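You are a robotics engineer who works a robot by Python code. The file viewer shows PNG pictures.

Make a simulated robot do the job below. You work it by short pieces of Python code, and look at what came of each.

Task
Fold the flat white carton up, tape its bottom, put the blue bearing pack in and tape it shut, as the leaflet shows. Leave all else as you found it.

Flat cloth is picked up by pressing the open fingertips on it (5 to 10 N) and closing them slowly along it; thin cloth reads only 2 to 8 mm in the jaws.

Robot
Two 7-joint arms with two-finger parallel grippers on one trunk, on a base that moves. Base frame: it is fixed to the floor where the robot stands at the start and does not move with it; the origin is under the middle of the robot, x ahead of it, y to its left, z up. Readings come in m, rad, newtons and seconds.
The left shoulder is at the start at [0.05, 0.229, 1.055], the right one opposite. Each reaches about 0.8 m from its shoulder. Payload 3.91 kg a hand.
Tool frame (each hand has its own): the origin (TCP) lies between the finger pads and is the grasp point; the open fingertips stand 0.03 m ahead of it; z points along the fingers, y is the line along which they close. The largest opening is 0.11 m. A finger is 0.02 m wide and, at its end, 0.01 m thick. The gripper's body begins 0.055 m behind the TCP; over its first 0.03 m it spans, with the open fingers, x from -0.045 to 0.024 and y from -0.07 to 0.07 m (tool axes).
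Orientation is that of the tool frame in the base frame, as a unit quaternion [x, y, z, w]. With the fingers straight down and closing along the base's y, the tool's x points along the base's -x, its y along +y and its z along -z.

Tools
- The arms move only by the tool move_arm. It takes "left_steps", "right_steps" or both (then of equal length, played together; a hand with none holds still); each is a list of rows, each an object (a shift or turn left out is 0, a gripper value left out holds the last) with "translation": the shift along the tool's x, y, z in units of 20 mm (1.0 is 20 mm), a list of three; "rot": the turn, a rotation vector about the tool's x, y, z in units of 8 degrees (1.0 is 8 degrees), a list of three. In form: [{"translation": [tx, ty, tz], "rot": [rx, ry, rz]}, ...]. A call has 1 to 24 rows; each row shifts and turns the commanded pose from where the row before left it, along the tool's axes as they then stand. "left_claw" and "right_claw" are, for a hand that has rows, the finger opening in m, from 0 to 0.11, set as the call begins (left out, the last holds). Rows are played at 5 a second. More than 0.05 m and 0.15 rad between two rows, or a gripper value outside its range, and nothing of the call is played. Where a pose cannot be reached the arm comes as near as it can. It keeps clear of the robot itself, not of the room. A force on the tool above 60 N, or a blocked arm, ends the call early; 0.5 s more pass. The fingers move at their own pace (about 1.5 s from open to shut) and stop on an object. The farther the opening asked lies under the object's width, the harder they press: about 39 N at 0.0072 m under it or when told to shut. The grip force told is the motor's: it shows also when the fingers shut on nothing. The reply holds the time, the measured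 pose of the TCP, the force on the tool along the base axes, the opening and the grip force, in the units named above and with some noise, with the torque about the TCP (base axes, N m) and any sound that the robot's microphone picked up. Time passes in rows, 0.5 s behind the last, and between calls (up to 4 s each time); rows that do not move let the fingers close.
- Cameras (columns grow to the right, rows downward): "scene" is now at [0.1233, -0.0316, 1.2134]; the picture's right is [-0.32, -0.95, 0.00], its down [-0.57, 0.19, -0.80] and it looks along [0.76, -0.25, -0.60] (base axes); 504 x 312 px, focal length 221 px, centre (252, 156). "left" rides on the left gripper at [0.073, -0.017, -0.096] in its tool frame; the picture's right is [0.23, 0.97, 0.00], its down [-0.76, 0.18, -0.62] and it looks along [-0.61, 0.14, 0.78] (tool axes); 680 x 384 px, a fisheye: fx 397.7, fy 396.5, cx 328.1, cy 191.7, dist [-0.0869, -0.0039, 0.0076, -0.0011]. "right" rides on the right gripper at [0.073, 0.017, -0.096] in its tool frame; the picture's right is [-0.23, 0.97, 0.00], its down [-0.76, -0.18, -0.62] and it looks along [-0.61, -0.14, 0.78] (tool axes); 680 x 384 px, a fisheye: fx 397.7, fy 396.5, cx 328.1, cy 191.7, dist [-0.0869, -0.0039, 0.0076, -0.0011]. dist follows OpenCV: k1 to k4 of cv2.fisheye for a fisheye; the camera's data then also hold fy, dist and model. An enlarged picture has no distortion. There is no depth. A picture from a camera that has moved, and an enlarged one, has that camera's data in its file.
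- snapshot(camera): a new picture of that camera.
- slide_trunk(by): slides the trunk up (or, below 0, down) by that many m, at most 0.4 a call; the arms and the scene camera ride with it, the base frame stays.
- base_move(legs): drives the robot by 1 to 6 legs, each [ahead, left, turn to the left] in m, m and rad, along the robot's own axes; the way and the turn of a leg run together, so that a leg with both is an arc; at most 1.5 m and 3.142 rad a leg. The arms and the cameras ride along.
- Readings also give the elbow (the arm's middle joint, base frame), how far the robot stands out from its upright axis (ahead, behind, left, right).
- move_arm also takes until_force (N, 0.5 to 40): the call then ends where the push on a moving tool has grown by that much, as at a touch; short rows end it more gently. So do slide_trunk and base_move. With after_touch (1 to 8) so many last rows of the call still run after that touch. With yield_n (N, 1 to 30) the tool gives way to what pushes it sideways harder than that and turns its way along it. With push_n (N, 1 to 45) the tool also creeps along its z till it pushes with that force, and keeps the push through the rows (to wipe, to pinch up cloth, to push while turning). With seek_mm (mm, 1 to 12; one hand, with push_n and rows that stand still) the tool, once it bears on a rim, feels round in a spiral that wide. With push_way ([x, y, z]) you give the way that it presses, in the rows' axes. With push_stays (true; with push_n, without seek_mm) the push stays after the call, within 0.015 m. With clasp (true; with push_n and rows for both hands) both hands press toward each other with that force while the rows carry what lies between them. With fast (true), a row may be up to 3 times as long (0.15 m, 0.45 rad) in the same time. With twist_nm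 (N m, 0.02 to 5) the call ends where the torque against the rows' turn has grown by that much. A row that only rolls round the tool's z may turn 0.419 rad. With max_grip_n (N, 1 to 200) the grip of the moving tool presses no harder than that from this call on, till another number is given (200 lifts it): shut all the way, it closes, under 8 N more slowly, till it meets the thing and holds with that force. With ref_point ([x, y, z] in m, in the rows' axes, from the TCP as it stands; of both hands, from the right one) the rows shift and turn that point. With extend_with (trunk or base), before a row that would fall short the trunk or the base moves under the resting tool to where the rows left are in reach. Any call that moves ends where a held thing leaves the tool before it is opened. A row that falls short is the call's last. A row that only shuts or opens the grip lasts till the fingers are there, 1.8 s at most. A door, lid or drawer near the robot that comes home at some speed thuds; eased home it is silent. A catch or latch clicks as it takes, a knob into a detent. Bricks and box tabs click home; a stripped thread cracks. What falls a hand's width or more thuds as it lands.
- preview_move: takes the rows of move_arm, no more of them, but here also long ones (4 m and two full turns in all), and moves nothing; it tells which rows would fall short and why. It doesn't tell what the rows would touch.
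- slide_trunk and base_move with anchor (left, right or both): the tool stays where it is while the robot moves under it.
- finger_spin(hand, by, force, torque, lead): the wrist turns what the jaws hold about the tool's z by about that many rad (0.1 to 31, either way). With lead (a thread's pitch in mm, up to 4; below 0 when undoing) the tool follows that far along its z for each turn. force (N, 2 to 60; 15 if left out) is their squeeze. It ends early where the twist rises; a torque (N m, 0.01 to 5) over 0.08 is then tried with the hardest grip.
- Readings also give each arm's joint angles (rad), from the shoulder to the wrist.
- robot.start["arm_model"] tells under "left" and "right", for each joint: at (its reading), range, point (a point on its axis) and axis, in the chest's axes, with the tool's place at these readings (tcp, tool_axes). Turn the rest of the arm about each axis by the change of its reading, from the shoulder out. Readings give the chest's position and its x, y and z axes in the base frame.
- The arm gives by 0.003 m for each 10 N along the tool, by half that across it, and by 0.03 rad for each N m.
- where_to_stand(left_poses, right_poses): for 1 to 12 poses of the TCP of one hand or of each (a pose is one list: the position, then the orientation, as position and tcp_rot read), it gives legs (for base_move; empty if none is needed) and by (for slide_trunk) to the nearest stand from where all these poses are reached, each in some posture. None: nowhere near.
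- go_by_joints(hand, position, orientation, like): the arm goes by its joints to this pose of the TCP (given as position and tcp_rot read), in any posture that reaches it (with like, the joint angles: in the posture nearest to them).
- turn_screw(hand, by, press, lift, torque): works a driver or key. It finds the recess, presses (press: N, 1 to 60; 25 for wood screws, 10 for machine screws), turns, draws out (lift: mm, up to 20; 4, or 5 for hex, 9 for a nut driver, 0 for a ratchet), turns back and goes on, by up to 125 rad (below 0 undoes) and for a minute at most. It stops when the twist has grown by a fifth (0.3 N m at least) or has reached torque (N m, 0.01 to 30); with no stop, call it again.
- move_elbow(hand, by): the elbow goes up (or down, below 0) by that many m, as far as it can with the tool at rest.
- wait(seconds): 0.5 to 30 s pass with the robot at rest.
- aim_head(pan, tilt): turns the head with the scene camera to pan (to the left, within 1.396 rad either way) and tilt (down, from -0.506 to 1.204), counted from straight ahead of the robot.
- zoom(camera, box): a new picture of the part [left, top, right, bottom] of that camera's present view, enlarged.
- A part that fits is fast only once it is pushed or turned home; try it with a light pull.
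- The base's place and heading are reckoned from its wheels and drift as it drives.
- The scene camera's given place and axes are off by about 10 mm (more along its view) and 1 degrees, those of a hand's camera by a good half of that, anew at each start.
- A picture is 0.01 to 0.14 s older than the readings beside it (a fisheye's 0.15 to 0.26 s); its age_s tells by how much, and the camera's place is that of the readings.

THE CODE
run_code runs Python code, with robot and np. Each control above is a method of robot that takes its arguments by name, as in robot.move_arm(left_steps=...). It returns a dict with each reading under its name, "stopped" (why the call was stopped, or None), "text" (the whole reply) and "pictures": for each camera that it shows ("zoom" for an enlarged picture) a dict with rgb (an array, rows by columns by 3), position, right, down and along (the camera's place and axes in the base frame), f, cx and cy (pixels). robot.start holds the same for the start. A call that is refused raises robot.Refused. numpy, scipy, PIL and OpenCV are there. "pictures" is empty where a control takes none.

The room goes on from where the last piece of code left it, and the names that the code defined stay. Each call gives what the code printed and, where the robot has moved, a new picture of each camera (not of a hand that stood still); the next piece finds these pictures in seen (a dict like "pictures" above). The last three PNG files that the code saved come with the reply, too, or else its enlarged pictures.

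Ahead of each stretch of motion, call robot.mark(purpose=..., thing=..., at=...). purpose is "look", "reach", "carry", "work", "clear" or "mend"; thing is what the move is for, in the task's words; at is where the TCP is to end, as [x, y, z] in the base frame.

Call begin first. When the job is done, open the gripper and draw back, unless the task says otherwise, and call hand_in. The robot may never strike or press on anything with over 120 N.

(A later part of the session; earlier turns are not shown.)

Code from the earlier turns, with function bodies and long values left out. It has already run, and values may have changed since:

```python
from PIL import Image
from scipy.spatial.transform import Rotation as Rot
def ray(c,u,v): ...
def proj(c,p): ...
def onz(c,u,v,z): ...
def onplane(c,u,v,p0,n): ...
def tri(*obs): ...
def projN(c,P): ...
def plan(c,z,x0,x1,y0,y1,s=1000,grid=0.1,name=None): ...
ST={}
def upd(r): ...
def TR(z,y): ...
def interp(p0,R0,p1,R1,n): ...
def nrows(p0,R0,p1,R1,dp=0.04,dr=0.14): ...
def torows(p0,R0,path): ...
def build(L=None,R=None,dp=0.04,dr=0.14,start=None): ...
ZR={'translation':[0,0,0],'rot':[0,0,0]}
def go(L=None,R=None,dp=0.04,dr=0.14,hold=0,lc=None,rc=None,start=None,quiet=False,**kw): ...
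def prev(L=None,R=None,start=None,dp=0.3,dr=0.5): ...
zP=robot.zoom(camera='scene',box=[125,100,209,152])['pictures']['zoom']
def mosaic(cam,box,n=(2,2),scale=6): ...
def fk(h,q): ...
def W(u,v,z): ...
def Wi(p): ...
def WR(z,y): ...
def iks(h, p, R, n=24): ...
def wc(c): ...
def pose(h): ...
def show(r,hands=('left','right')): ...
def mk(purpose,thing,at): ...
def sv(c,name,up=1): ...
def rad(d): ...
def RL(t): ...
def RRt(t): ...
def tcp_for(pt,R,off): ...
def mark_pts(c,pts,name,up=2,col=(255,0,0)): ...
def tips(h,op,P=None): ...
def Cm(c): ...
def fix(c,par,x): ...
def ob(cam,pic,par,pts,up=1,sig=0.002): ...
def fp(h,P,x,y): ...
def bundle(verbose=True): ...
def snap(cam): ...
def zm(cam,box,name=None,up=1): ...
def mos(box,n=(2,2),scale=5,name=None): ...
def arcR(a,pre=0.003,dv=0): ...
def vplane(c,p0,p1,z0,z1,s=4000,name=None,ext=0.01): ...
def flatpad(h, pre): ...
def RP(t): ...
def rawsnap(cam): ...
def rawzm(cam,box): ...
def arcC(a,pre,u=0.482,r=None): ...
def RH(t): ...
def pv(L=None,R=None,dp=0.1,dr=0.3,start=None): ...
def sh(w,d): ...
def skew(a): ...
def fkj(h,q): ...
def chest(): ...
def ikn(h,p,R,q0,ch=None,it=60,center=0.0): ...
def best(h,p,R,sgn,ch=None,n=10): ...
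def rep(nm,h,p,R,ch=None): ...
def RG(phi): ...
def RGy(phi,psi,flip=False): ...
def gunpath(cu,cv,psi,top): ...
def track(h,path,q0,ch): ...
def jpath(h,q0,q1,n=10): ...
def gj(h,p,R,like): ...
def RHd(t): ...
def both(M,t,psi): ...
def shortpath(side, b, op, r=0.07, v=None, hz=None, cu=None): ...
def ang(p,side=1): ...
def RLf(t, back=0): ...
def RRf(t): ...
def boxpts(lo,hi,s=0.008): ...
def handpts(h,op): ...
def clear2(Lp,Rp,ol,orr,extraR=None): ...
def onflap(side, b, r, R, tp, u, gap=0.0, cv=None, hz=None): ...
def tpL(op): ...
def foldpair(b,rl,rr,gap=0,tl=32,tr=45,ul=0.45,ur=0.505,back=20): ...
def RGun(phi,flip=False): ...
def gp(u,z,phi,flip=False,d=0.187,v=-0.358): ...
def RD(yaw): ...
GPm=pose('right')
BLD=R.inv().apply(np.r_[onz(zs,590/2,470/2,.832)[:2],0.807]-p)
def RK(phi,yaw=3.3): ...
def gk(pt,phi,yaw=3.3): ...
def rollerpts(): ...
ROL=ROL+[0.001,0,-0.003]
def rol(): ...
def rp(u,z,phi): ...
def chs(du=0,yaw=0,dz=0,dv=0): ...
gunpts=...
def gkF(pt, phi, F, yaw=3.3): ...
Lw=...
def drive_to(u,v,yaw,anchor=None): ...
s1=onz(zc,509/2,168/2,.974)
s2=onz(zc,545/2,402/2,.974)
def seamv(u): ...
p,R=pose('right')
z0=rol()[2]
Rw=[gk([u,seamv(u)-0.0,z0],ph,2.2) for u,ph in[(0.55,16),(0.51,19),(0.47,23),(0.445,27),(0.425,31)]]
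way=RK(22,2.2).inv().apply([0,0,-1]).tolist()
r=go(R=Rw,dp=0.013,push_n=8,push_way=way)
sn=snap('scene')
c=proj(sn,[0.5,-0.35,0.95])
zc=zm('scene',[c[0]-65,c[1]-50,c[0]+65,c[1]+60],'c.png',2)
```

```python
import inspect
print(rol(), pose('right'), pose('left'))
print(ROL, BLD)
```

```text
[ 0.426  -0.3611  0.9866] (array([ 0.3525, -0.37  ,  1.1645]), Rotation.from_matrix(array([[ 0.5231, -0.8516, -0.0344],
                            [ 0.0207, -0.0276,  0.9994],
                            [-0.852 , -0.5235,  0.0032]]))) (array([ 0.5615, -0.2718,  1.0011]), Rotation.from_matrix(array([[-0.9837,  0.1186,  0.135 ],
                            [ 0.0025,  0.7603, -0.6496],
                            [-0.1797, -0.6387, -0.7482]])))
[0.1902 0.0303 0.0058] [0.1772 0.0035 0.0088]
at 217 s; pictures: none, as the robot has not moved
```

```python
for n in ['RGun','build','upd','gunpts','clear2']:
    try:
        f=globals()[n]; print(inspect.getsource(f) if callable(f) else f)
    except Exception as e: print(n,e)
c=snap('scene'); sv(c,'a.png',2)
c=snap('right'); sv(c,'b.png',1.5)
c=snap('left'); sv(c,'c.png',1.5)
```

```text
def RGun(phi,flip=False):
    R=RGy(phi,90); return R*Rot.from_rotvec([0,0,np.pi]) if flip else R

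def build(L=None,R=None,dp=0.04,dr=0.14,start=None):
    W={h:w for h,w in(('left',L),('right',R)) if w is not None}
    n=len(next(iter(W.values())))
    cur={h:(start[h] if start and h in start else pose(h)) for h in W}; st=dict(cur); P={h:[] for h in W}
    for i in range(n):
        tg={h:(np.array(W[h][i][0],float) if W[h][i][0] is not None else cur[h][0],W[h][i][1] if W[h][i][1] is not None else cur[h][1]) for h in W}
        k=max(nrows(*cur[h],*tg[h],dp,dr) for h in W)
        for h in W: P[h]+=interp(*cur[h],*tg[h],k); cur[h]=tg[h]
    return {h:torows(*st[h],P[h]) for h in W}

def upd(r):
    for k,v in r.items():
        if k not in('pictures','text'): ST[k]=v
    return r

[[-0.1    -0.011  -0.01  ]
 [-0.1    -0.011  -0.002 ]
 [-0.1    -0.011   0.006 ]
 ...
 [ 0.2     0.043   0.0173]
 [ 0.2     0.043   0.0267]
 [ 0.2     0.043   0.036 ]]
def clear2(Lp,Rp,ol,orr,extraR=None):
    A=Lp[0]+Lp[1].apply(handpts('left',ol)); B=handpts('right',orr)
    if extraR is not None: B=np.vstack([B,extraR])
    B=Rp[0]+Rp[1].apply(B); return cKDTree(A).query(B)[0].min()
at 217 s; pictures: a.png, b.png, c.png
```

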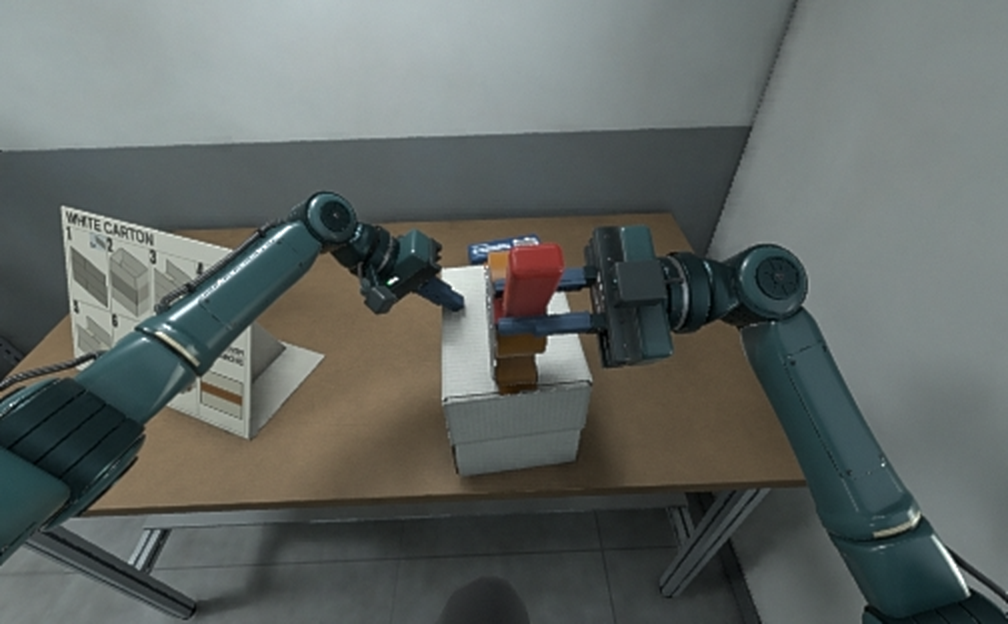

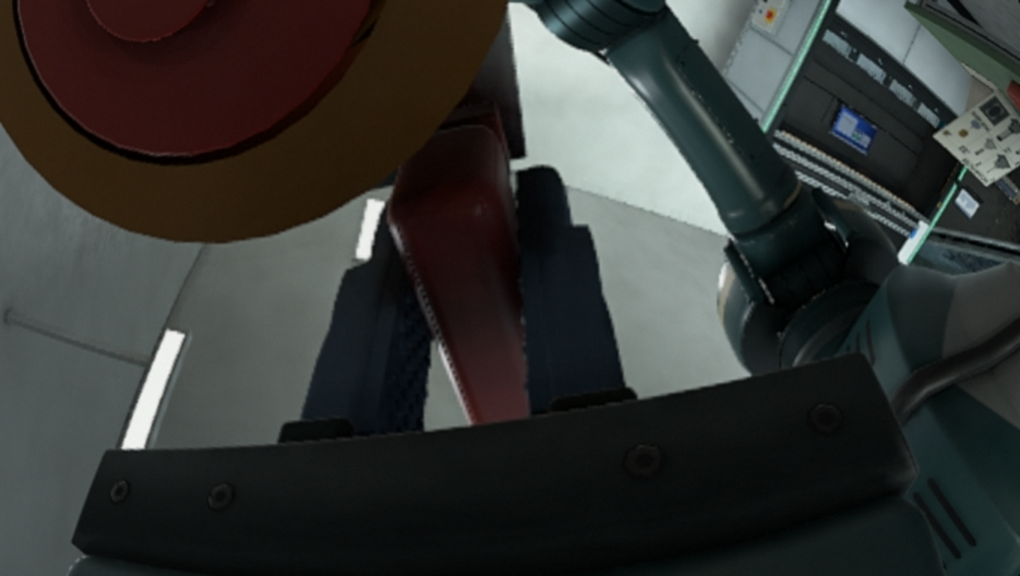

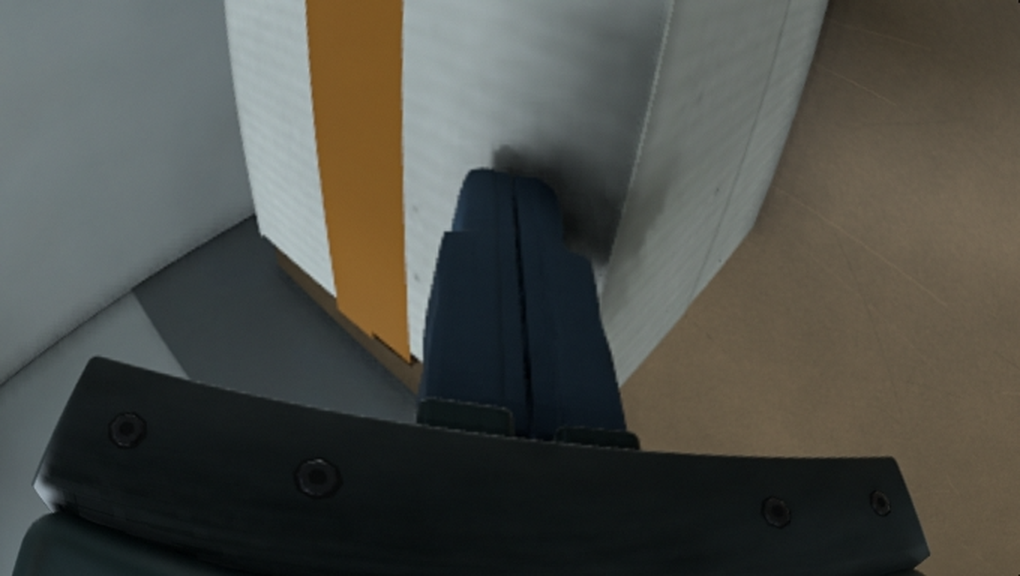

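```python
print(Wi(ST['right_ft_force']), Wi(ST['left_ft_force']))
r0=rol(); v0=r0[1]
cc=np.array([0.4095,0.9705]); rr=0.0163
st={'right':gkF(r0,31,[0,0,6],2.2)}
P=[gkF([0.4095,v0-0.0005,0.9868],36,[0,0,7],2.5)]
for a,ph in[(22,41),(45,46),(68,51),(90,56)]:
    n=np.array([-np.sin(rad(a)),0,np.cos(rad(a))])
    P.append(gkF([cc[0]+rr*n[0],v0-0.0005,cc[1]+rr*n[2]],ph,7*n,2.5+1.7*a/90))
P.append(gkF([cc[0]-rr,v0-0.0005,0.955],58,[-6.5,0,0],4.2))
P2=[gkF([cc[0]-rr,v0-0.0005,0.916],58,[-6.5,0,0],4.2)]
for p,R in P+P2: print(p)
print(pv(R=P+P2,start=st))
print(chest())
```

```text
[0.5721 0.4156 1.8   ] [-2.922  -0.5497 16.3   ]
[ 0.3194 -0.3713  1.1548]
[ 0.3015 -0.3728  1.1464]
[ 0.2851 -0.3744  1.1351]
[ 0.2707 -0.3762  1.1213]
[ 0.2589 -0.378   1.1058]
[ 0.2538 -0.3783  1.085 ]
[ 0.2538 -0.3783  1.046 ]
every row is in reach [n=7]
(array([-0.0455, -0.3291,  1.2765]), array([[ 1.    , -0.0008, -0.002 ],
       [ 0.0008,  1.    , -0.0001],
       [ 0.002 ,  0.0001,  1.    ]]))
at 217 s; pictures: scene
```

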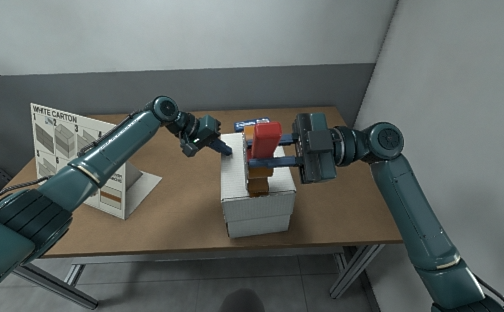

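```python
mk('work','tape over the near edge of the carton bottom',P[-1][0])
r=go(R=P,start=st,dp=0.012,dr=0.05,hold=0)
print(rol())
zm('scene',[200,140,320,250],'a.png')
```

```text
t 219.9 stopped: None
right [ 0.2537 -0.3774  1.0849] z [-0.073  0.997 -0.002] y [-0.548 -0.042 -0.835] F [-2.5  0.1 -3.1] T [-0.07  0.7   0.  ] open 0.022 grip 38.9
    q [-0.08  0.35 -0.17  2.15  1.8  -1.31 -2.13] elbow [ 0.   -0.66  0.99]
  >> right joints allow a turn about the tool's z of: [5.934, -0.873]
  >> heard: rip
[ 0.3952 -0.3616  0.955 ]
at 220 s; pictures: scene, right, a.png
```

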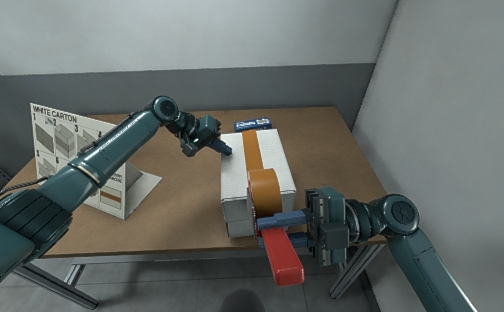

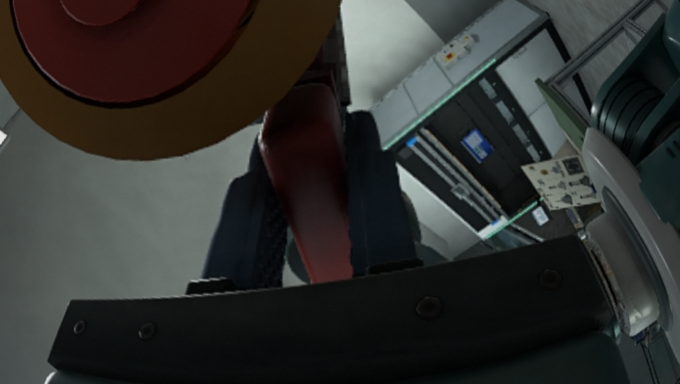

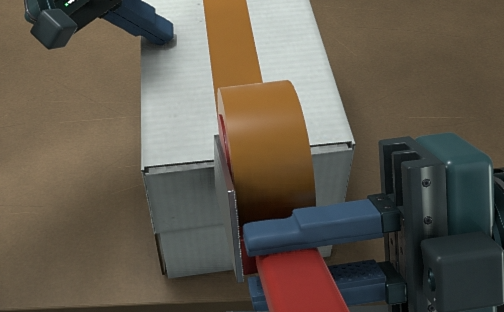

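```python
from PIL import ImageDraw
im=Image.new('RGB',(900,500),'white'); d=ImageDraw.Draw(im)
def px(x,y): return (330+x*2400,200-y*2400)
for q in gunpts: 
    a=px(q[0],q[1]); d.ellipse([a[0]-1,a[1]-1,a[0]+1,a[1]+1],fill='black')
for q,cn in[(ROL,'red'),(BLD,'blue')]:
    a=px(q[0],q[1]); d.ellipse([a[0]-4,a[1]-4,a[0]+4,a[1]+4],fill=cn)
im.save('a.png')
print(gunpts.min(0),gunpts.max(0))
import glob,os
print(sorted(glob.glob('*.png'),key=os.path.getmtime)[-30:])
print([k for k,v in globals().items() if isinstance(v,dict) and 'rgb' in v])
```

```text
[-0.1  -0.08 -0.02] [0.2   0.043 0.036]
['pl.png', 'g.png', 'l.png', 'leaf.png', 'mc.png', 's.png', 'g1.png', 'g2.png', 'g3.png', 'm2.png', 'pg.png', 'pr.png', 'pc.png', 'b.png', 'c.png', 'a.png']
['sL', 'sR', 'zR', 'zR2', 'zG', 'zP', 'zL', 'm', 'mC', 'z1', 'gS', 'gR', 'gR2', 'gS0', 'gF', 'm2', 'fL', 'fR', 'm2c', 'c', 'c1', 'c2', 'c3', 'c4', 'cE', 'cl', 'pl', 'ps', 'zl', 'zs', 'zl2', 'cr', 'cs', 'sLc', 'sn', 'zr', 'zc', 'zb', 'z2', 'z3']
at 220 s; pictures: a.png
```

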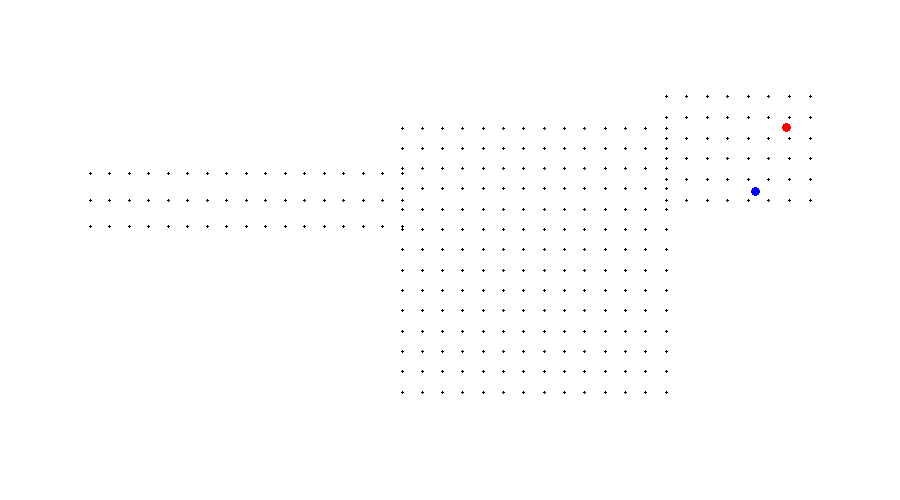

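```python
for n in ['g1.png','g2.png','g3.png','pg.png']:
    print(n,Image.open(n).size)
Image.open('pg.png').save('a.png'); Image.open('g1.png').save('b.png'); Image.open('g2.png').save('c.png')
```

```text
g1.png (1008, 624)
g2.png (1020, 1020)
g3.png (680, 680)
pg.png (501, 900)
at 220 s; pictures: a.png, b.png, c.png
```

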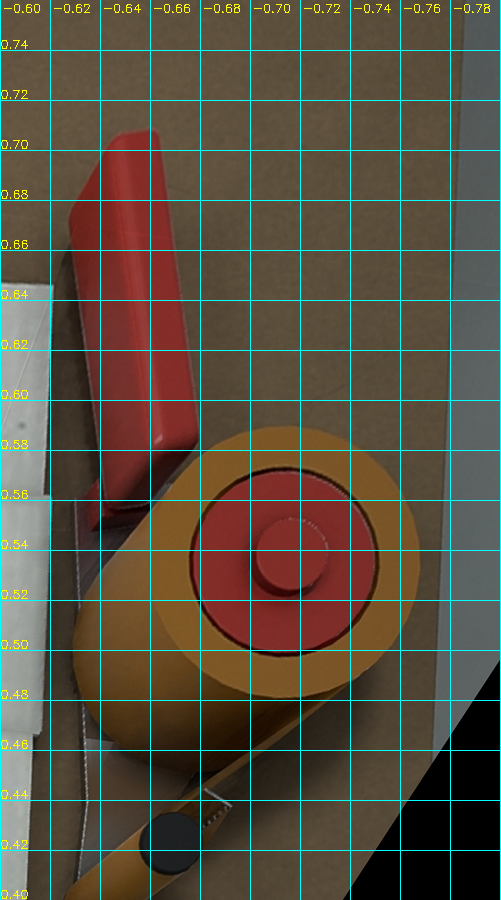

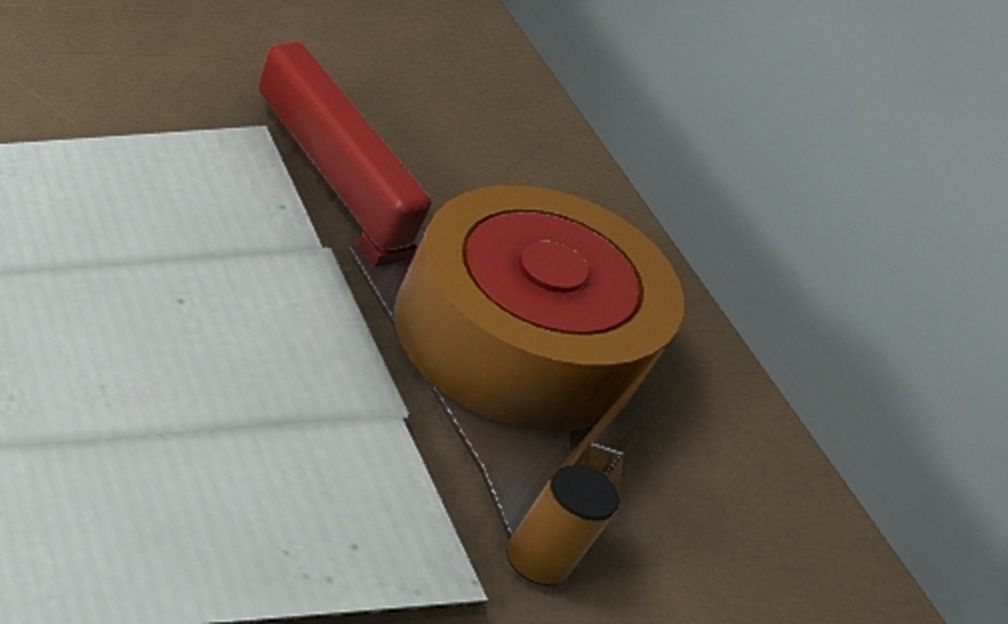

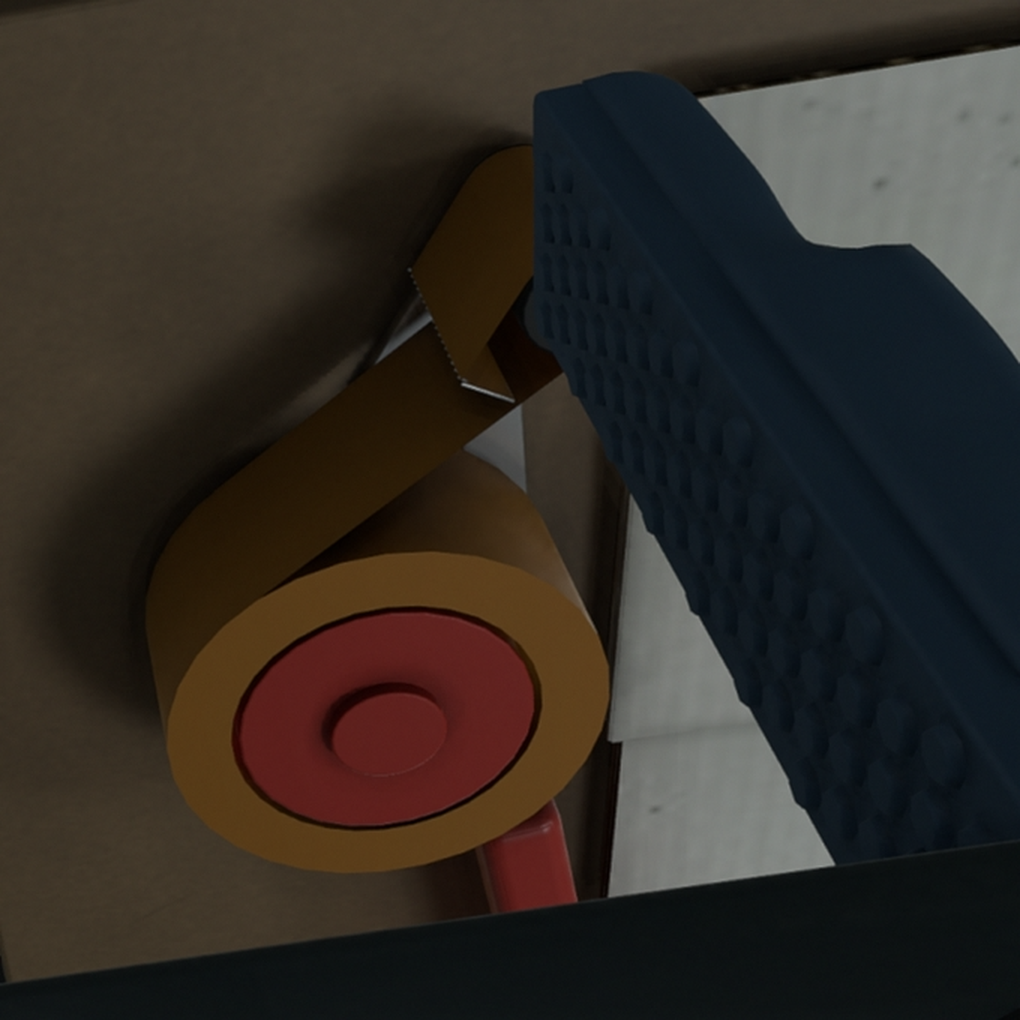

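```python
p,R=pose('right')
n_in=np.array([np.cos(rad(4.2)),np.sin(rad(4.2)),0])
dz=0.905-rol()[2]
step=R.inv().apply([0,0,dz/6])/0.02
rows=[ZR]*3+[{'translation':[float(x) for x in step],'rot':[0,0,0]}]*6
mk('work','tape tail down the near wall',p+[0,0,dz])
r=upd(robot.move_arm(right_steps=rows,push_n=6,push_way=[float(x) for x in R.inv().apply(n_in)]))
show(r); print(rol())
zm('scene',[200,140,320,250],'a.png')
```

```text
t 222.1 stopped: None
left [ 0.5622 -0.2723  1.0014] z [ 0.136 -0.653 -0.745] y [ 0.121  0.757 -0.642] F [ 0.6  1.5 15. ] T [-0.15  0.    0.04] open 0.0001 grip 0.1
    q [ 1.02  0.32 -0.92  1.03  1.47 -1.18  0.34] elbow [ 0.27 -0.02  1.13]
right [ 0.2558 -0.3786  1.0348] z [-0.077  0.997 -0.   ] y [-0.554 -0.043 -0.831] F [-5.6 -0.7 -3.7] T [-0.06  0.91  0.01] open 0.022 grip 39.0
    q [-0.13  0.32 -0.19  2.02  1.81 -1.34 -2.3 ] elbow [-0.01 -0.65  0.98]
  >> right joints allow a turn about the tool's z of: [5.934, -0.698]
  >> heard: rip
[ 0.3963 -0.3619  0.9039]
at 222 s; pictures: scene, right, a.png
```

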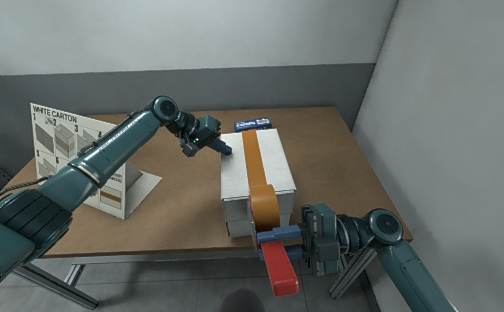

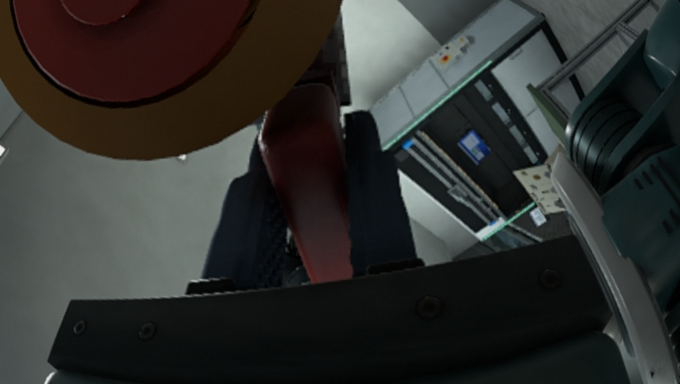

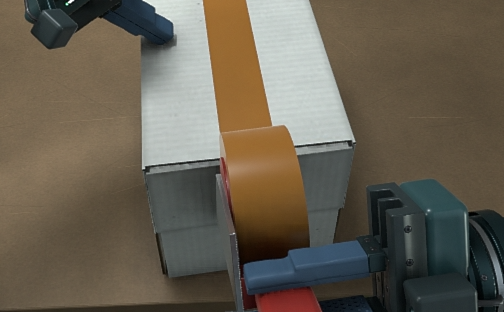

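```python
r0=rol()
st={'right':gkF(r0,56.3,[-5.6,0,0],4.3)}
P=[gkF(r0,ph,[-5.6,0,0],4.3) for ph in(50,44,39)]+[gkF(r0+[-0.002,0,0],34,[-5.6,0,0],4.3)]
print(pv(R=P,start=st))
mk('work','cut the tape on the blade',P[-1][0])
r=go(R=P,start=st,dp=0.015,dr=0.06)
print(rol())
zm('scene',[200,140,320,250],'a.png')
```

```text
every row is in reach [n=4]
t 224.0 stopped: None
right [ 0.3106 -0.3747  1.0841] z [-0.086  0.996 -0.001] y [-0.826 -0.072 -0.559] F [-16.7  -3.9   7.7] T [-0.2   1.02  0.03] open 0.0222 grip 38.9
    q [ 0.12  0.34 -0.24  1.94  1.85 -1.31 -1.76] elbow [ 0.06 -0.66  0.99]
  >> right joints allow a turn about the tool's z of: [5.411, -1.222]
[ 0.391  -0.3621  0.9094]
at 224 s; pictures: scene, right, a.png
```

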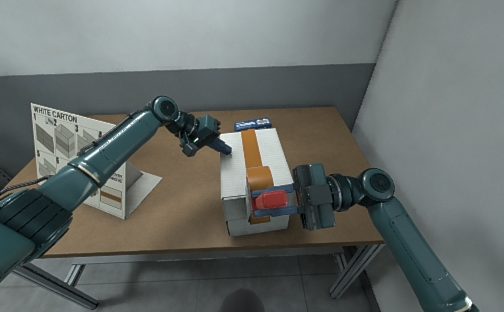

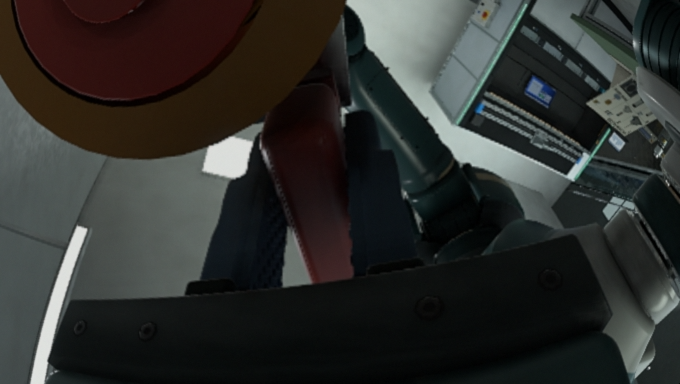

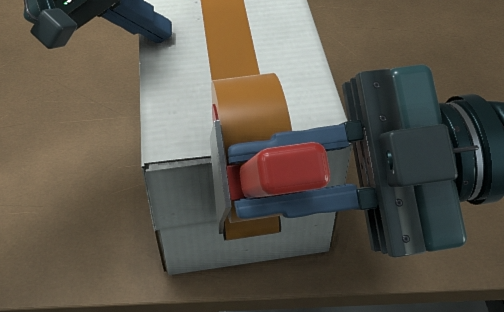

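```python
st={'right':P[-1]}
P=[gk([0.385,-0.362,0.902],38,4.3),gk([0.372,-0.363,0.880],42,4.3)]
mk('work','tear the tape off on the blade',P[-1][0])
r=go(R=P,start=st,dp=0.015,dr=0.06,hold=2)
print(rol())
zm('scene',[200,140,320,250],'a.png')
```

```text
t 225.4 stopped: None
right [ 0.2668 -0.3765  1.0389] z [-0.074  0.997 -0.007] y [-0.725 -0.058 -0.686] F [-0.3 -0.2 -4.4] T [-0.06  0.25  0.01] open 0.0219 grip 38.5
    q [-0.09  0.34 -0.21  2.    1.82 -1.31 -2.06] elbow [ 0.   -0.66  0.98]
  >> right joints allow a turn about the tool's z of: [5.76, -0.873]
[ 0.3747 -0.3637  0.8798]
at 225 s; pictures: scene, right, a.png
```

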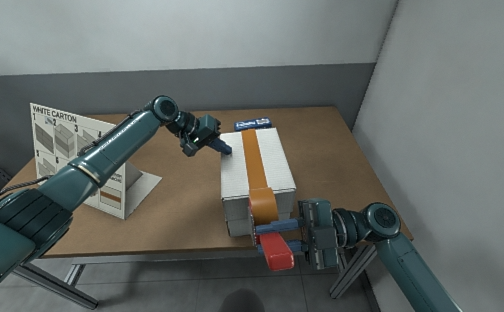

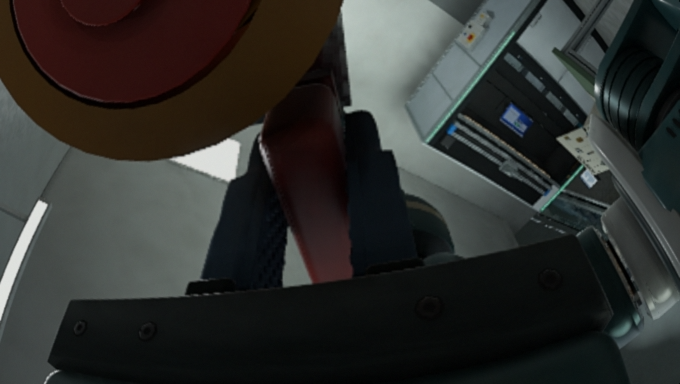

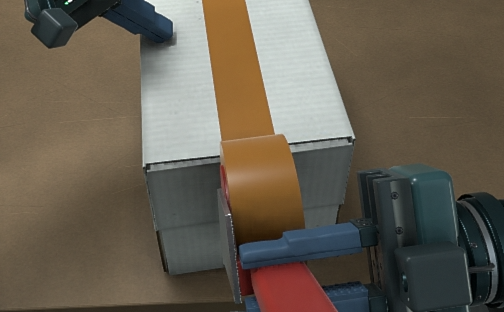

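```python
st={'right':P[-1]}
P=[gk([0.325,-0.367,0.872],32,4.3)]
print(pv(R=P,start=st))
mk('work','tear the tape off on the blade',P[-1][0])
r=go(R=P,start=st,dp=0.015,dr=0.06)
print(rol())
zm('scene',[200,160,320,270],'a.png')
```

```text
every row is in reach [n=1]
t 226.4 stopped: None
right [ 0.2486 -0.3774  1.0471] z [-0.072  0.997  0.001] y [-0.832 -0.06  -0.552] F [-0.1  0.6 -4. ] T [-0.06  0.22  0.  ] open 0.0219 grip 38.8
    q [-0.14  0.37 -0.21  2.08  1.83 -1.28 -1.88] elbow [-0.01 -0.66  0.99]
  >> right joints allow a turn about the tool's z of: [5.585, -1.047]
  >> heard: snap
[ 0.3278 -0.3657  0.8718]
at 226 s; pictures: scene, right, a.png
```

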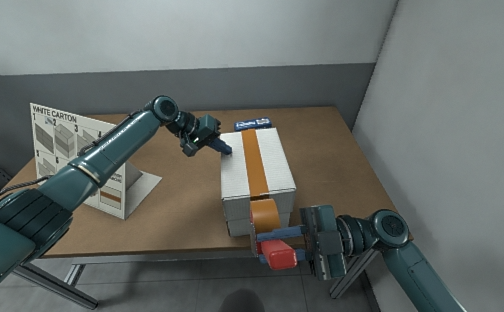

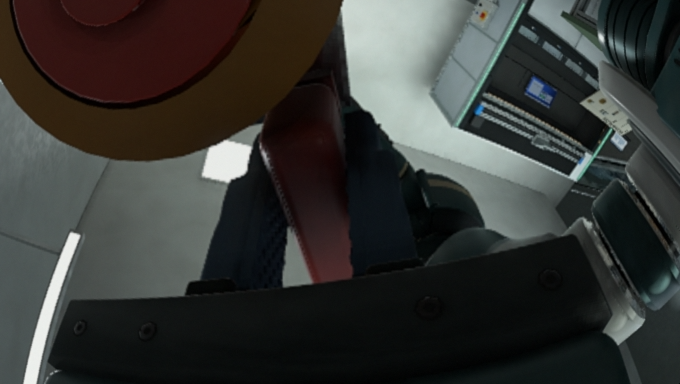

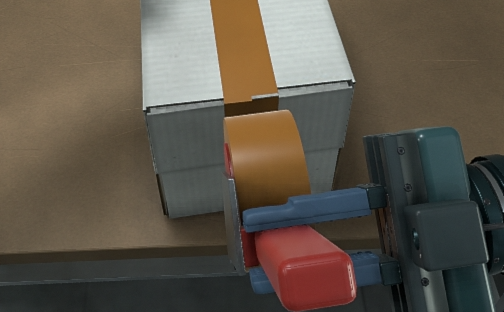

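```python
print(r['text'])
zPk=zm('scene',[220,105,290,149],'a.png',2)
zB=zm('scene',[140,180,350,312],'b.png',2)
```

```text
time: 226.4
left_position: [0.5992, -0.18, 1.0001]
left_tcp_rot: [-0.041, 0.933, -0.338, 0.116]
left_ft_force: [2.8, 1.5, 17.3]
left_still pressing with: 16
left_torque: [-0.17, -0.04, 0.09]
left_opening: 0.0001
left_grip_force: 0.0
left_joint angles: [1.021, 0.323, -0.916, 1.028, 1.471, -1.182, 0.339]
left_elbow: [0.2693, 0.0261, 1.1309]
right_position: [0.3046, -0.3339, 1.0471]
right_tcp_rot: [0.657, -0.261, -0.404, -0.581]
right_ft_force: [-0.2, 0.6, -4.0]
right_torque: [-0.09, 0.21, 0.0]
right_opening: 0.0219
right_grip_force: 38.8
right_joint angles: [-0.14, 0.37, -0.213, 2.077, 1.829, -1.285, -1.878]
right_elbow: [0.0914, -0.6588, 0.9872]
right joints allow a turn about the tool's z of: [5.585, -1.047]
trunk travel left (down, up): [-0.497, 0.006]
robot x, y, heading: [0.01, -0.3333, 0.159]
stands out: [0.646, 0.295, 0.386, 0.4]
chest position: [0.0078, -0.3325, 1.2771]
chest axes: [[0.9876, 0.1572, 0.0011], [-0.1572, 0.9876, 0.0], [-0.0011, -0.0002, 1.0]]
head pan, tilt: [-0.049, 0.75]
heard: snap
at 226 s; pictures: a.png, b.png
```

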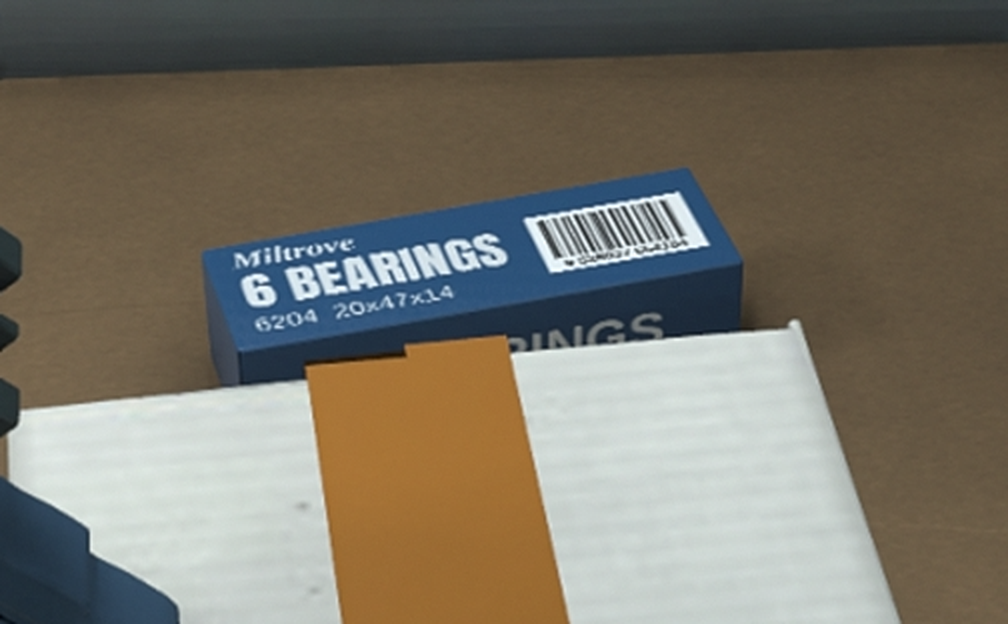

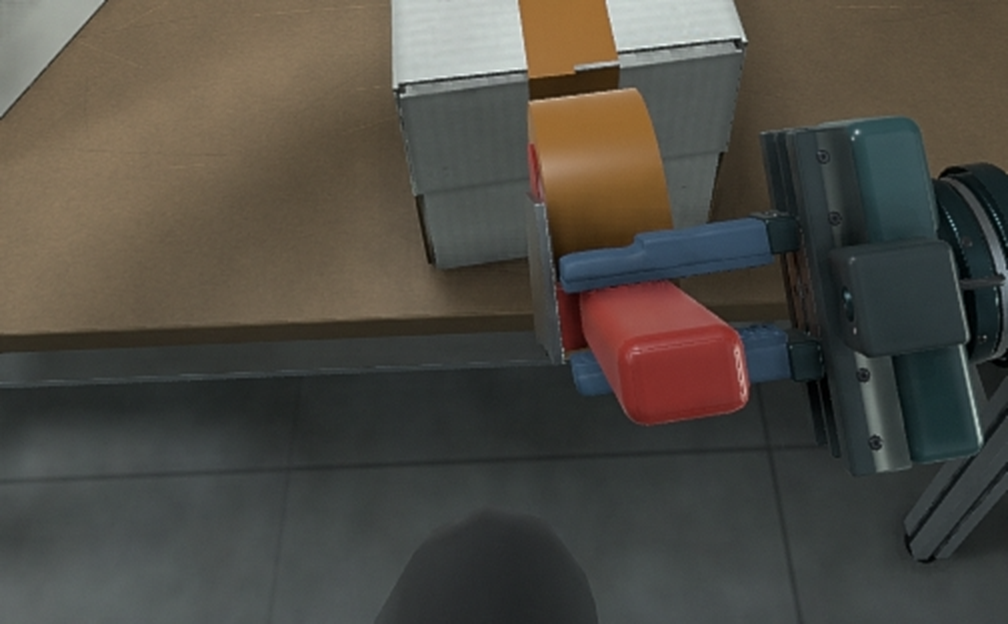

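```python
print(onz(zB,245,256,0.1),onz(zB,245,256,0.2),onz(zB,245,256,0.3))
for z in(0.812,0.82,0.83):
    Q=np.array([onz(zPk,x/2,y/2,z) for x,y in[(203,251),(689,168),(742,262),(240,350)]])
    print(z,Q[:,:2].round(4).tolist(),[round(float(np.linalg.norm(Q[i]-Q[(i+1)%4])),4) for i in range(4)],Q.mean(0))
print(zP.keys(), zP['position'])
sv(zP,'a.png',2)
print(robot.start.keys())
print(robot.start['text'][:1500] if 'text' in robot.start else '')
```

```text
[ 0.461 -0.286  0.1  ] [ 0.4322 -0.2891  0.2   ] [ 0.4035 -0.2922  0.3   ]
0.812 [[0.9559, -0.2942], [0.9916, -0.4611], [0.9345, -0.4718], [0.8996, -0.3055]] [0.1707, 0.058, 0.1699, 0.0574] [ 0.9454 -0.3831  0.812 ]
0.82 [[0.9442, -0.2946], [0.9794, -0.4593], [0.9231, -0.4698], [0.8886, -0.3058]] [0.1685, 0.0573, 0.1676, 0.0567] [ 0.9338 -0.3824  0.82  ]
0.83 [[0.9296, -0.2952], [0.9642, -0.4571], [0.9089, -0.4674], [0.875, -0.3062]] [0.1656, 0.0563, 0.1648, 0.0557] [ 0.9194 -0.3814  0.83  ]
dict_keys(['position', 'right', 'down', 'along', 'f', 'cx', 'cy', 'age_s', 'rgb']) [ 0.1128 -0.0571  1.2151]
dict_keys(['stopped', 'text', 'time', 'left_position', 'left_tcp_rot', 'left_ft_force', 'left_torque', 'left_opening', 'left_grip_force', 'left_joint angles', 'left_elbow', 'right_position', 'right_tcp_rot', 'right_ft_force', 'right_torque', 'right_opening', 'right_grip_force', 'right_joint angles', 'right_elbow', 'trunk travel left (down, up)', 'robot x, y, heading', 'stands out', 'chest position', 'chest axes', 'head pan, tilt', 'pictures', 'arm_model'])
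time: 0.0
left_position: [0.4415, 0.0329, 0.9912]
left_tcp_rot: [0.001, 1.0, -0.001, 0.0]
left_ft_force: [-0.2, 0.0, 0.5]
left_torque: [-0.01, -0.02, 0.01]
left_opening: 0.1101
left_grip_force: 0.2
left_joint angles: [1.609, 0.288, -1.215, 1.59, -1.524, 1.936, -1.824]
left_elbow: [0.3521, 0.3015, 1.073]
right_position: [0.3613, -0.3157, 0.9546]
right_tcp_rot: [0.0, 1.0, 0.001, 0.0]
right_ft_force: [-0.2, -0.4, 0.8]
right_torque: [0.01, 0.01, 0.0]
right_opening: 0.11
right_grip_force: 0.1
right_joint angles: [-0.328, 2.142, 0.387, 2.11, -1.096, 1.307, -2.463]
right_elbow: [0.1242, -0.4864, 1.2134]
trunk travel left (down, up): [-0.275, 0.228]
robot x, y, heading: [-0.0015, 0.0031, -0.009]
stands out: [0.486, 0.295, 0.364, 0.56]
chest position: [0.0001, 0.0006, 1.0539]
chest axes: [[1.0, 0.0, 0.0], [0.0, 1.0, 0.0], [0.0, 0.0, 1.0]]
head pan, tilt: [-0.325, 0.642]
at 226 s; pictures: a.png
```

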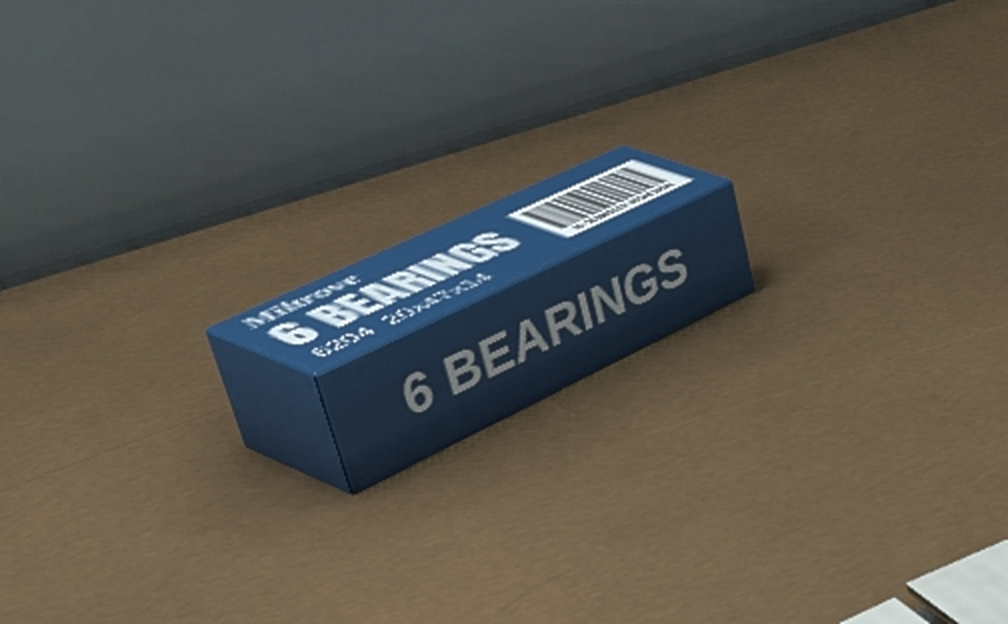

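```python
zPf=zP
for a,b in [((207,332),(203,251)),((625,147),(689,168)),((733,182),(742,262)),((316,375),(240,350))]:
    print(tri((zP,a[0]/2,a[1]/2),(zPk,b[0]/2,b[1]/2)))
print(onz(zP,352/2,493/2,0.78),onz(zP,754/2,290/2,0.78),onz(zP,247/2,447/2,0.78))
cr=snap('right')
c,Cx=chest()
pts=[c+[du,0,dz] for du in(0.1,0.15,0.2) for dz in(0,-0.1,-0.2,-0.3,-0.4)]
mark_pts(cr,pts,'a.png',1.5)
print([proj(cr,p).round(0).tolist() for p in pts])
cs=snap('scene'); print(cs['position'])
```

```text
(array([ 1.2407, -0.2249,  0.6644]), [0.0711, 0.0711])
(array([ 1.2383, -0.4244,  0.7014]), [0.0816, 0.0816])
(array([ 1.1597, -0.4415,  0.7075]), [0.0773, 0.0773])
(array([ 1.1537, -0.2455,  0.6746]), [0.0667, 0.0667])
[ 0.9333 -0.1614  0.78  ] [ 1.0007 -0.322   0.78  ] [ 0.9838 -0.1406  0.78  ]
[[419.0, 377.0], [481.0, 327.0], [562.0, 246.0], [644.0, 136.0], [699.0, 21.0], [375.0, 376.0], [434.0, 323.0], [518.0, 234.0], [610.0, 104.0], [671.0, -27.0], [325.0, 373.0], [376.0, 318.0], [457.0, 218.0], [558.0, 63.0], [625.0, -86.0]]
[ 0.0846 -0.3269  1.4088]
at 226 s; pictures: a.png
```

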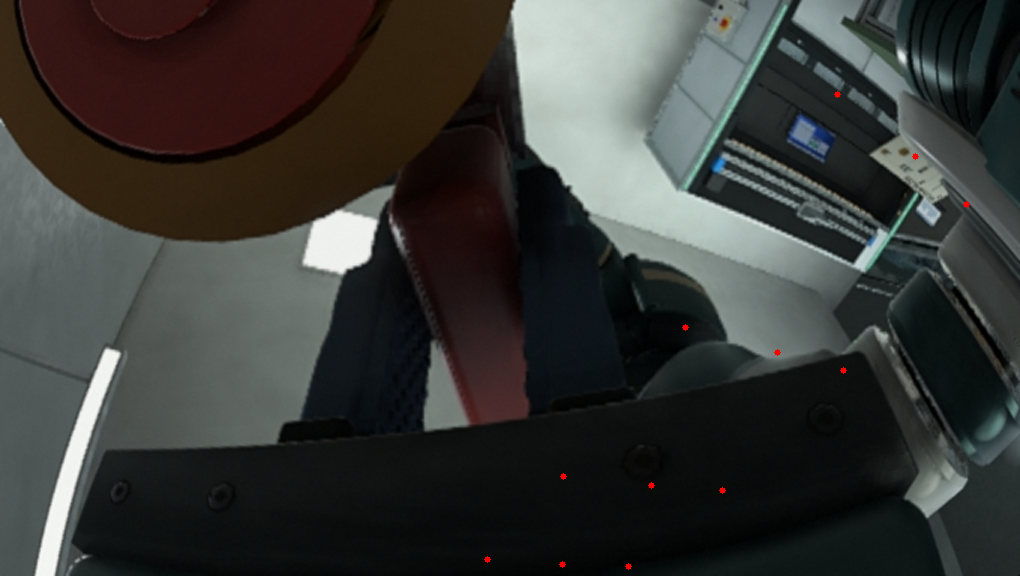

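```python
b0=onz(zP,352/2,493/2,0.78)
for z in (0.815,0.82,0.825,0.83): print(z,onz(zP,316/2,375/2,z)-b0, onz(zP,733/2,182/2,z)-onz(zP,754/2,290/2,0.78))
cs=snap('scene')
zc=zm('scene',[205,120,315,188],'a.png',2)
zc2=zm('scene',[205,175,315,243],'b.png',2)
```

```text
0.815 [ 0.0166 -0.0016  0.035 ] [ 0.0178 -0.0048  0.035 ]
0.82 [ 0.0062 -0.0003  0.04  ] [ 0.0065 -0.0014  0.04  ]
0.825 [-0.0043  0.001   0.045 ] [-0.0048  0.0019  0.045 ]
0.83 [-0.0147  0.0024  0.05  ] [-0.0162  0.0053  0.05  ]
at 226 s; pictures: a.png, b.png
```

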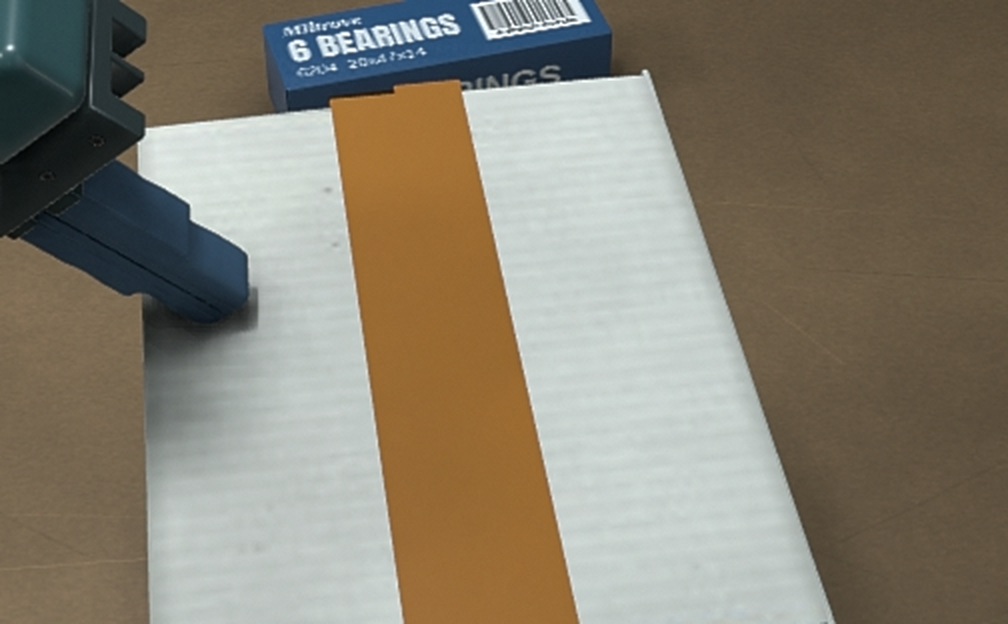

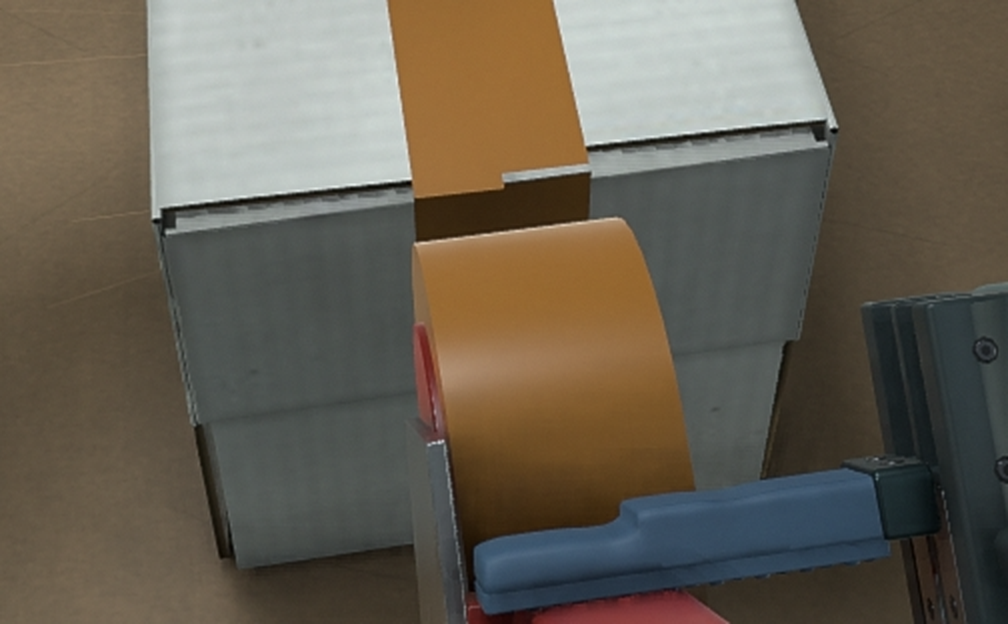

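```python
zt=0.9745
NL=onz(zc2,154/2,218/2,zt-0.002); NR=onz(zc2,837/2,130/2,zt-0.002); FL=onz(zc,138/2,128/2,zt); FR=onz(zc,650/2,72/2,zt)
print(NL,NR,FL,FR)
BC=(NL+NR+FL+FR)/4
yl=np.degrees(np.arctan2(*(FL-NL)[[1,0]])); yr=np.degrees(np.arctan2(*(FR-NR)[[1,0]]))
print(BC,yl,yr,np.degrees(np.arctan2((NR-NL)[0],-(NR-NL)[1])),np.linalg.norm(NL-NR),np.linalg.norm(NL-FL))
print(ST['left_joint angles'],ST['right_joint angles'])
```

```text
[ 0.4052 -0.2717  0.9725] [ 0.4201 -0.4557  0.9725] [ 0.6591 -0.2584  0.9745] [ 0.6772 -0.4427  0.9745]
[ 0.5404 -0.3571  0.9735] 2.9939276808079827 2.8948254087665783 4.6288996043226796 0.18468622736382762 0.2542409799494986
[1.021, 0.323, -0.916, 1.028, 1.471, -1.182, 0.339] [-0.14, 0.37, -0.213, 2.077, 1.829, -1.285, -1.878]
at 226 s; pictures: none, as the robot has not moved
```

```python
def chat(u,v,yaw,z=1.2765): return np.array([u,v,z]),Rot.from_euler('z',rad(yaw)).as_matrix()
def clasp_pose(side,ctr,yaw,th,gam,gap=0.0,hw=0.0922):
    # side +1 left hand, -1 right hand; th: flip angle (lower part swings toward me); gam: tilt in box frame (+ = from the taped bottom's side)
    Rb=Rot.from_euler('z',rad(yaw))*Rot.from_euler('y',rad(th))
    g=rad(gam); z=np.array([0,-side*np.cos(g),-np.sin(g)]); x=np.array([0,side*np.sin(g),-np.cos(g)])
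    R=Rb*Rot.from_matrix(np.stack([x,np.cross(z,x),z],1))
    tip=np.array(ctr)+Rb.apply([0,side*(hw+gap+0.008*abs(np.sin(g))),0])
    return tip-R.apply([0,0,0.0295]),R
AX=0.075
def boxcorn(th):
    Pn=np.array([[a,0,b] for a in(-.136,.136) for b in(AX,AX-0.197)])
    return Rot.from_euler('y',rad(th)).apply(Pn)
def flip_path(c0,y0,c1,y1,g0=25,g1=25,n=24):
    out=[]
    for k in range(n+1):
        s=k/n; th=180*s
        need=0.78-boxcorn(th)[:,2].min()
        z=np.interp(th,[0,15,30,45,70,100,120,140,160,172.5,180],[c0[2]+0.02,0.965,0.985,0.99,0.985,0.97,0.96,0.947,0.92,0.895,c1[2]+0.02])
        c=np.array(c0)*(1-s)+np.array(c1)*s; c[2]=z
        gam=(g0+g1)/2*np.cos(np.pi*s)+(g0-g1)/2
        out.append((c,y0+(y1-y0)*s,th,gam,z-need))
    return out
C0=np.array([0.541,-0.357,0.9748-AX]); C1=np.array([0.535,-0.357,0.78+AX])
FP=flip_path(C0,3,C1,0)
print([round(f[4],3) for f in FP])
for cu_ in(0.06,0.10,0.14):
    ch=chat(cu_,-0.335,0)
    for h,side in(('left',1),('right',-1)):
        path=[clasp_pose(side,C0,3,0,25)]+[clasp_pose(side,*f[:4]) for f in FP]+[clasp_pose(side,C1,0,180,-25)]
        q0=np.array(ST[h+'_joint angles'])
        pre=interp(*(pose('left') if h=='left' else GPm),*path[0],10)
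        if h=='right':
            e,m,el,qs=track(h,interp(*pose('right'),*GPm,12),q0,ch); q0=qs[-1]; print(' gun back',round(e,4),m[-1].round(2),q0.round(2))
        e,m,el,qs=track(h,pre+path,q0,ch)
        print(cu_,h,round(e,4),m.min().round(2),qs[10].round(2),qs[23].round(2),qs[-1].round(2),el[[10,23,-1]].round(2).tolist())
```

```text
[np.float64(0.018), np.float64(0.024), np.float64(0.032), np.float64(0.03), np.float64(0.031), np.float64(0.028), np.float64(0.028), np.float64(0.026), np.float64(0.028), np.float64(0.033), np.float64(0.04), np.float64(0.048), np.float64(0.059), np.float64(0.047), np.float64(0.037), np.float64(0.029), np.float64(0.025), np.float64(0.022), np.float64(0.021), np.float64(0.021), np.float64(0.021), np.float64(0.022), np.float64(0.022), np.float64(0.023), np.float64(0.02)]
Traceback (most recent call last):
  File "code121", line 34, in <module>
    e,m,el,qs=track(h,pre+path,q0,ch)
              ~~~~~^^^^^^^^^^^^^^^^^^
  File "code49", line 15, in track
    q,e,pts=ikn(h,p,R,q,ch,it=30,center=0.3); ms.append(np.minimum(q-lo,hi-q).min()); el.append(pts[3]); er=max(er,e); qs.append(q)
            ~~~^^^^^^^^^^^^^^^^^^^^^^^^^^^^^
  File "code48", line 19, in ikn
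    pp,RR,pts,J=fkj(h,q); e=np.r_[p-pp,Rot.from_matrix(R@RR.T).as_rotvec()]
                ~~~^^^^^
  File "code48", line 9, in fkj
    p=PP[h][i]; pts.append(R@p+t); axs.append(R@AX[h][i]); d=q[i]-AM[h]['at'][i]
                                                ~~^^^
TypeError: 'float' object is not subscriptable
at 226 s; pictures: none, as the robot has not moved
```

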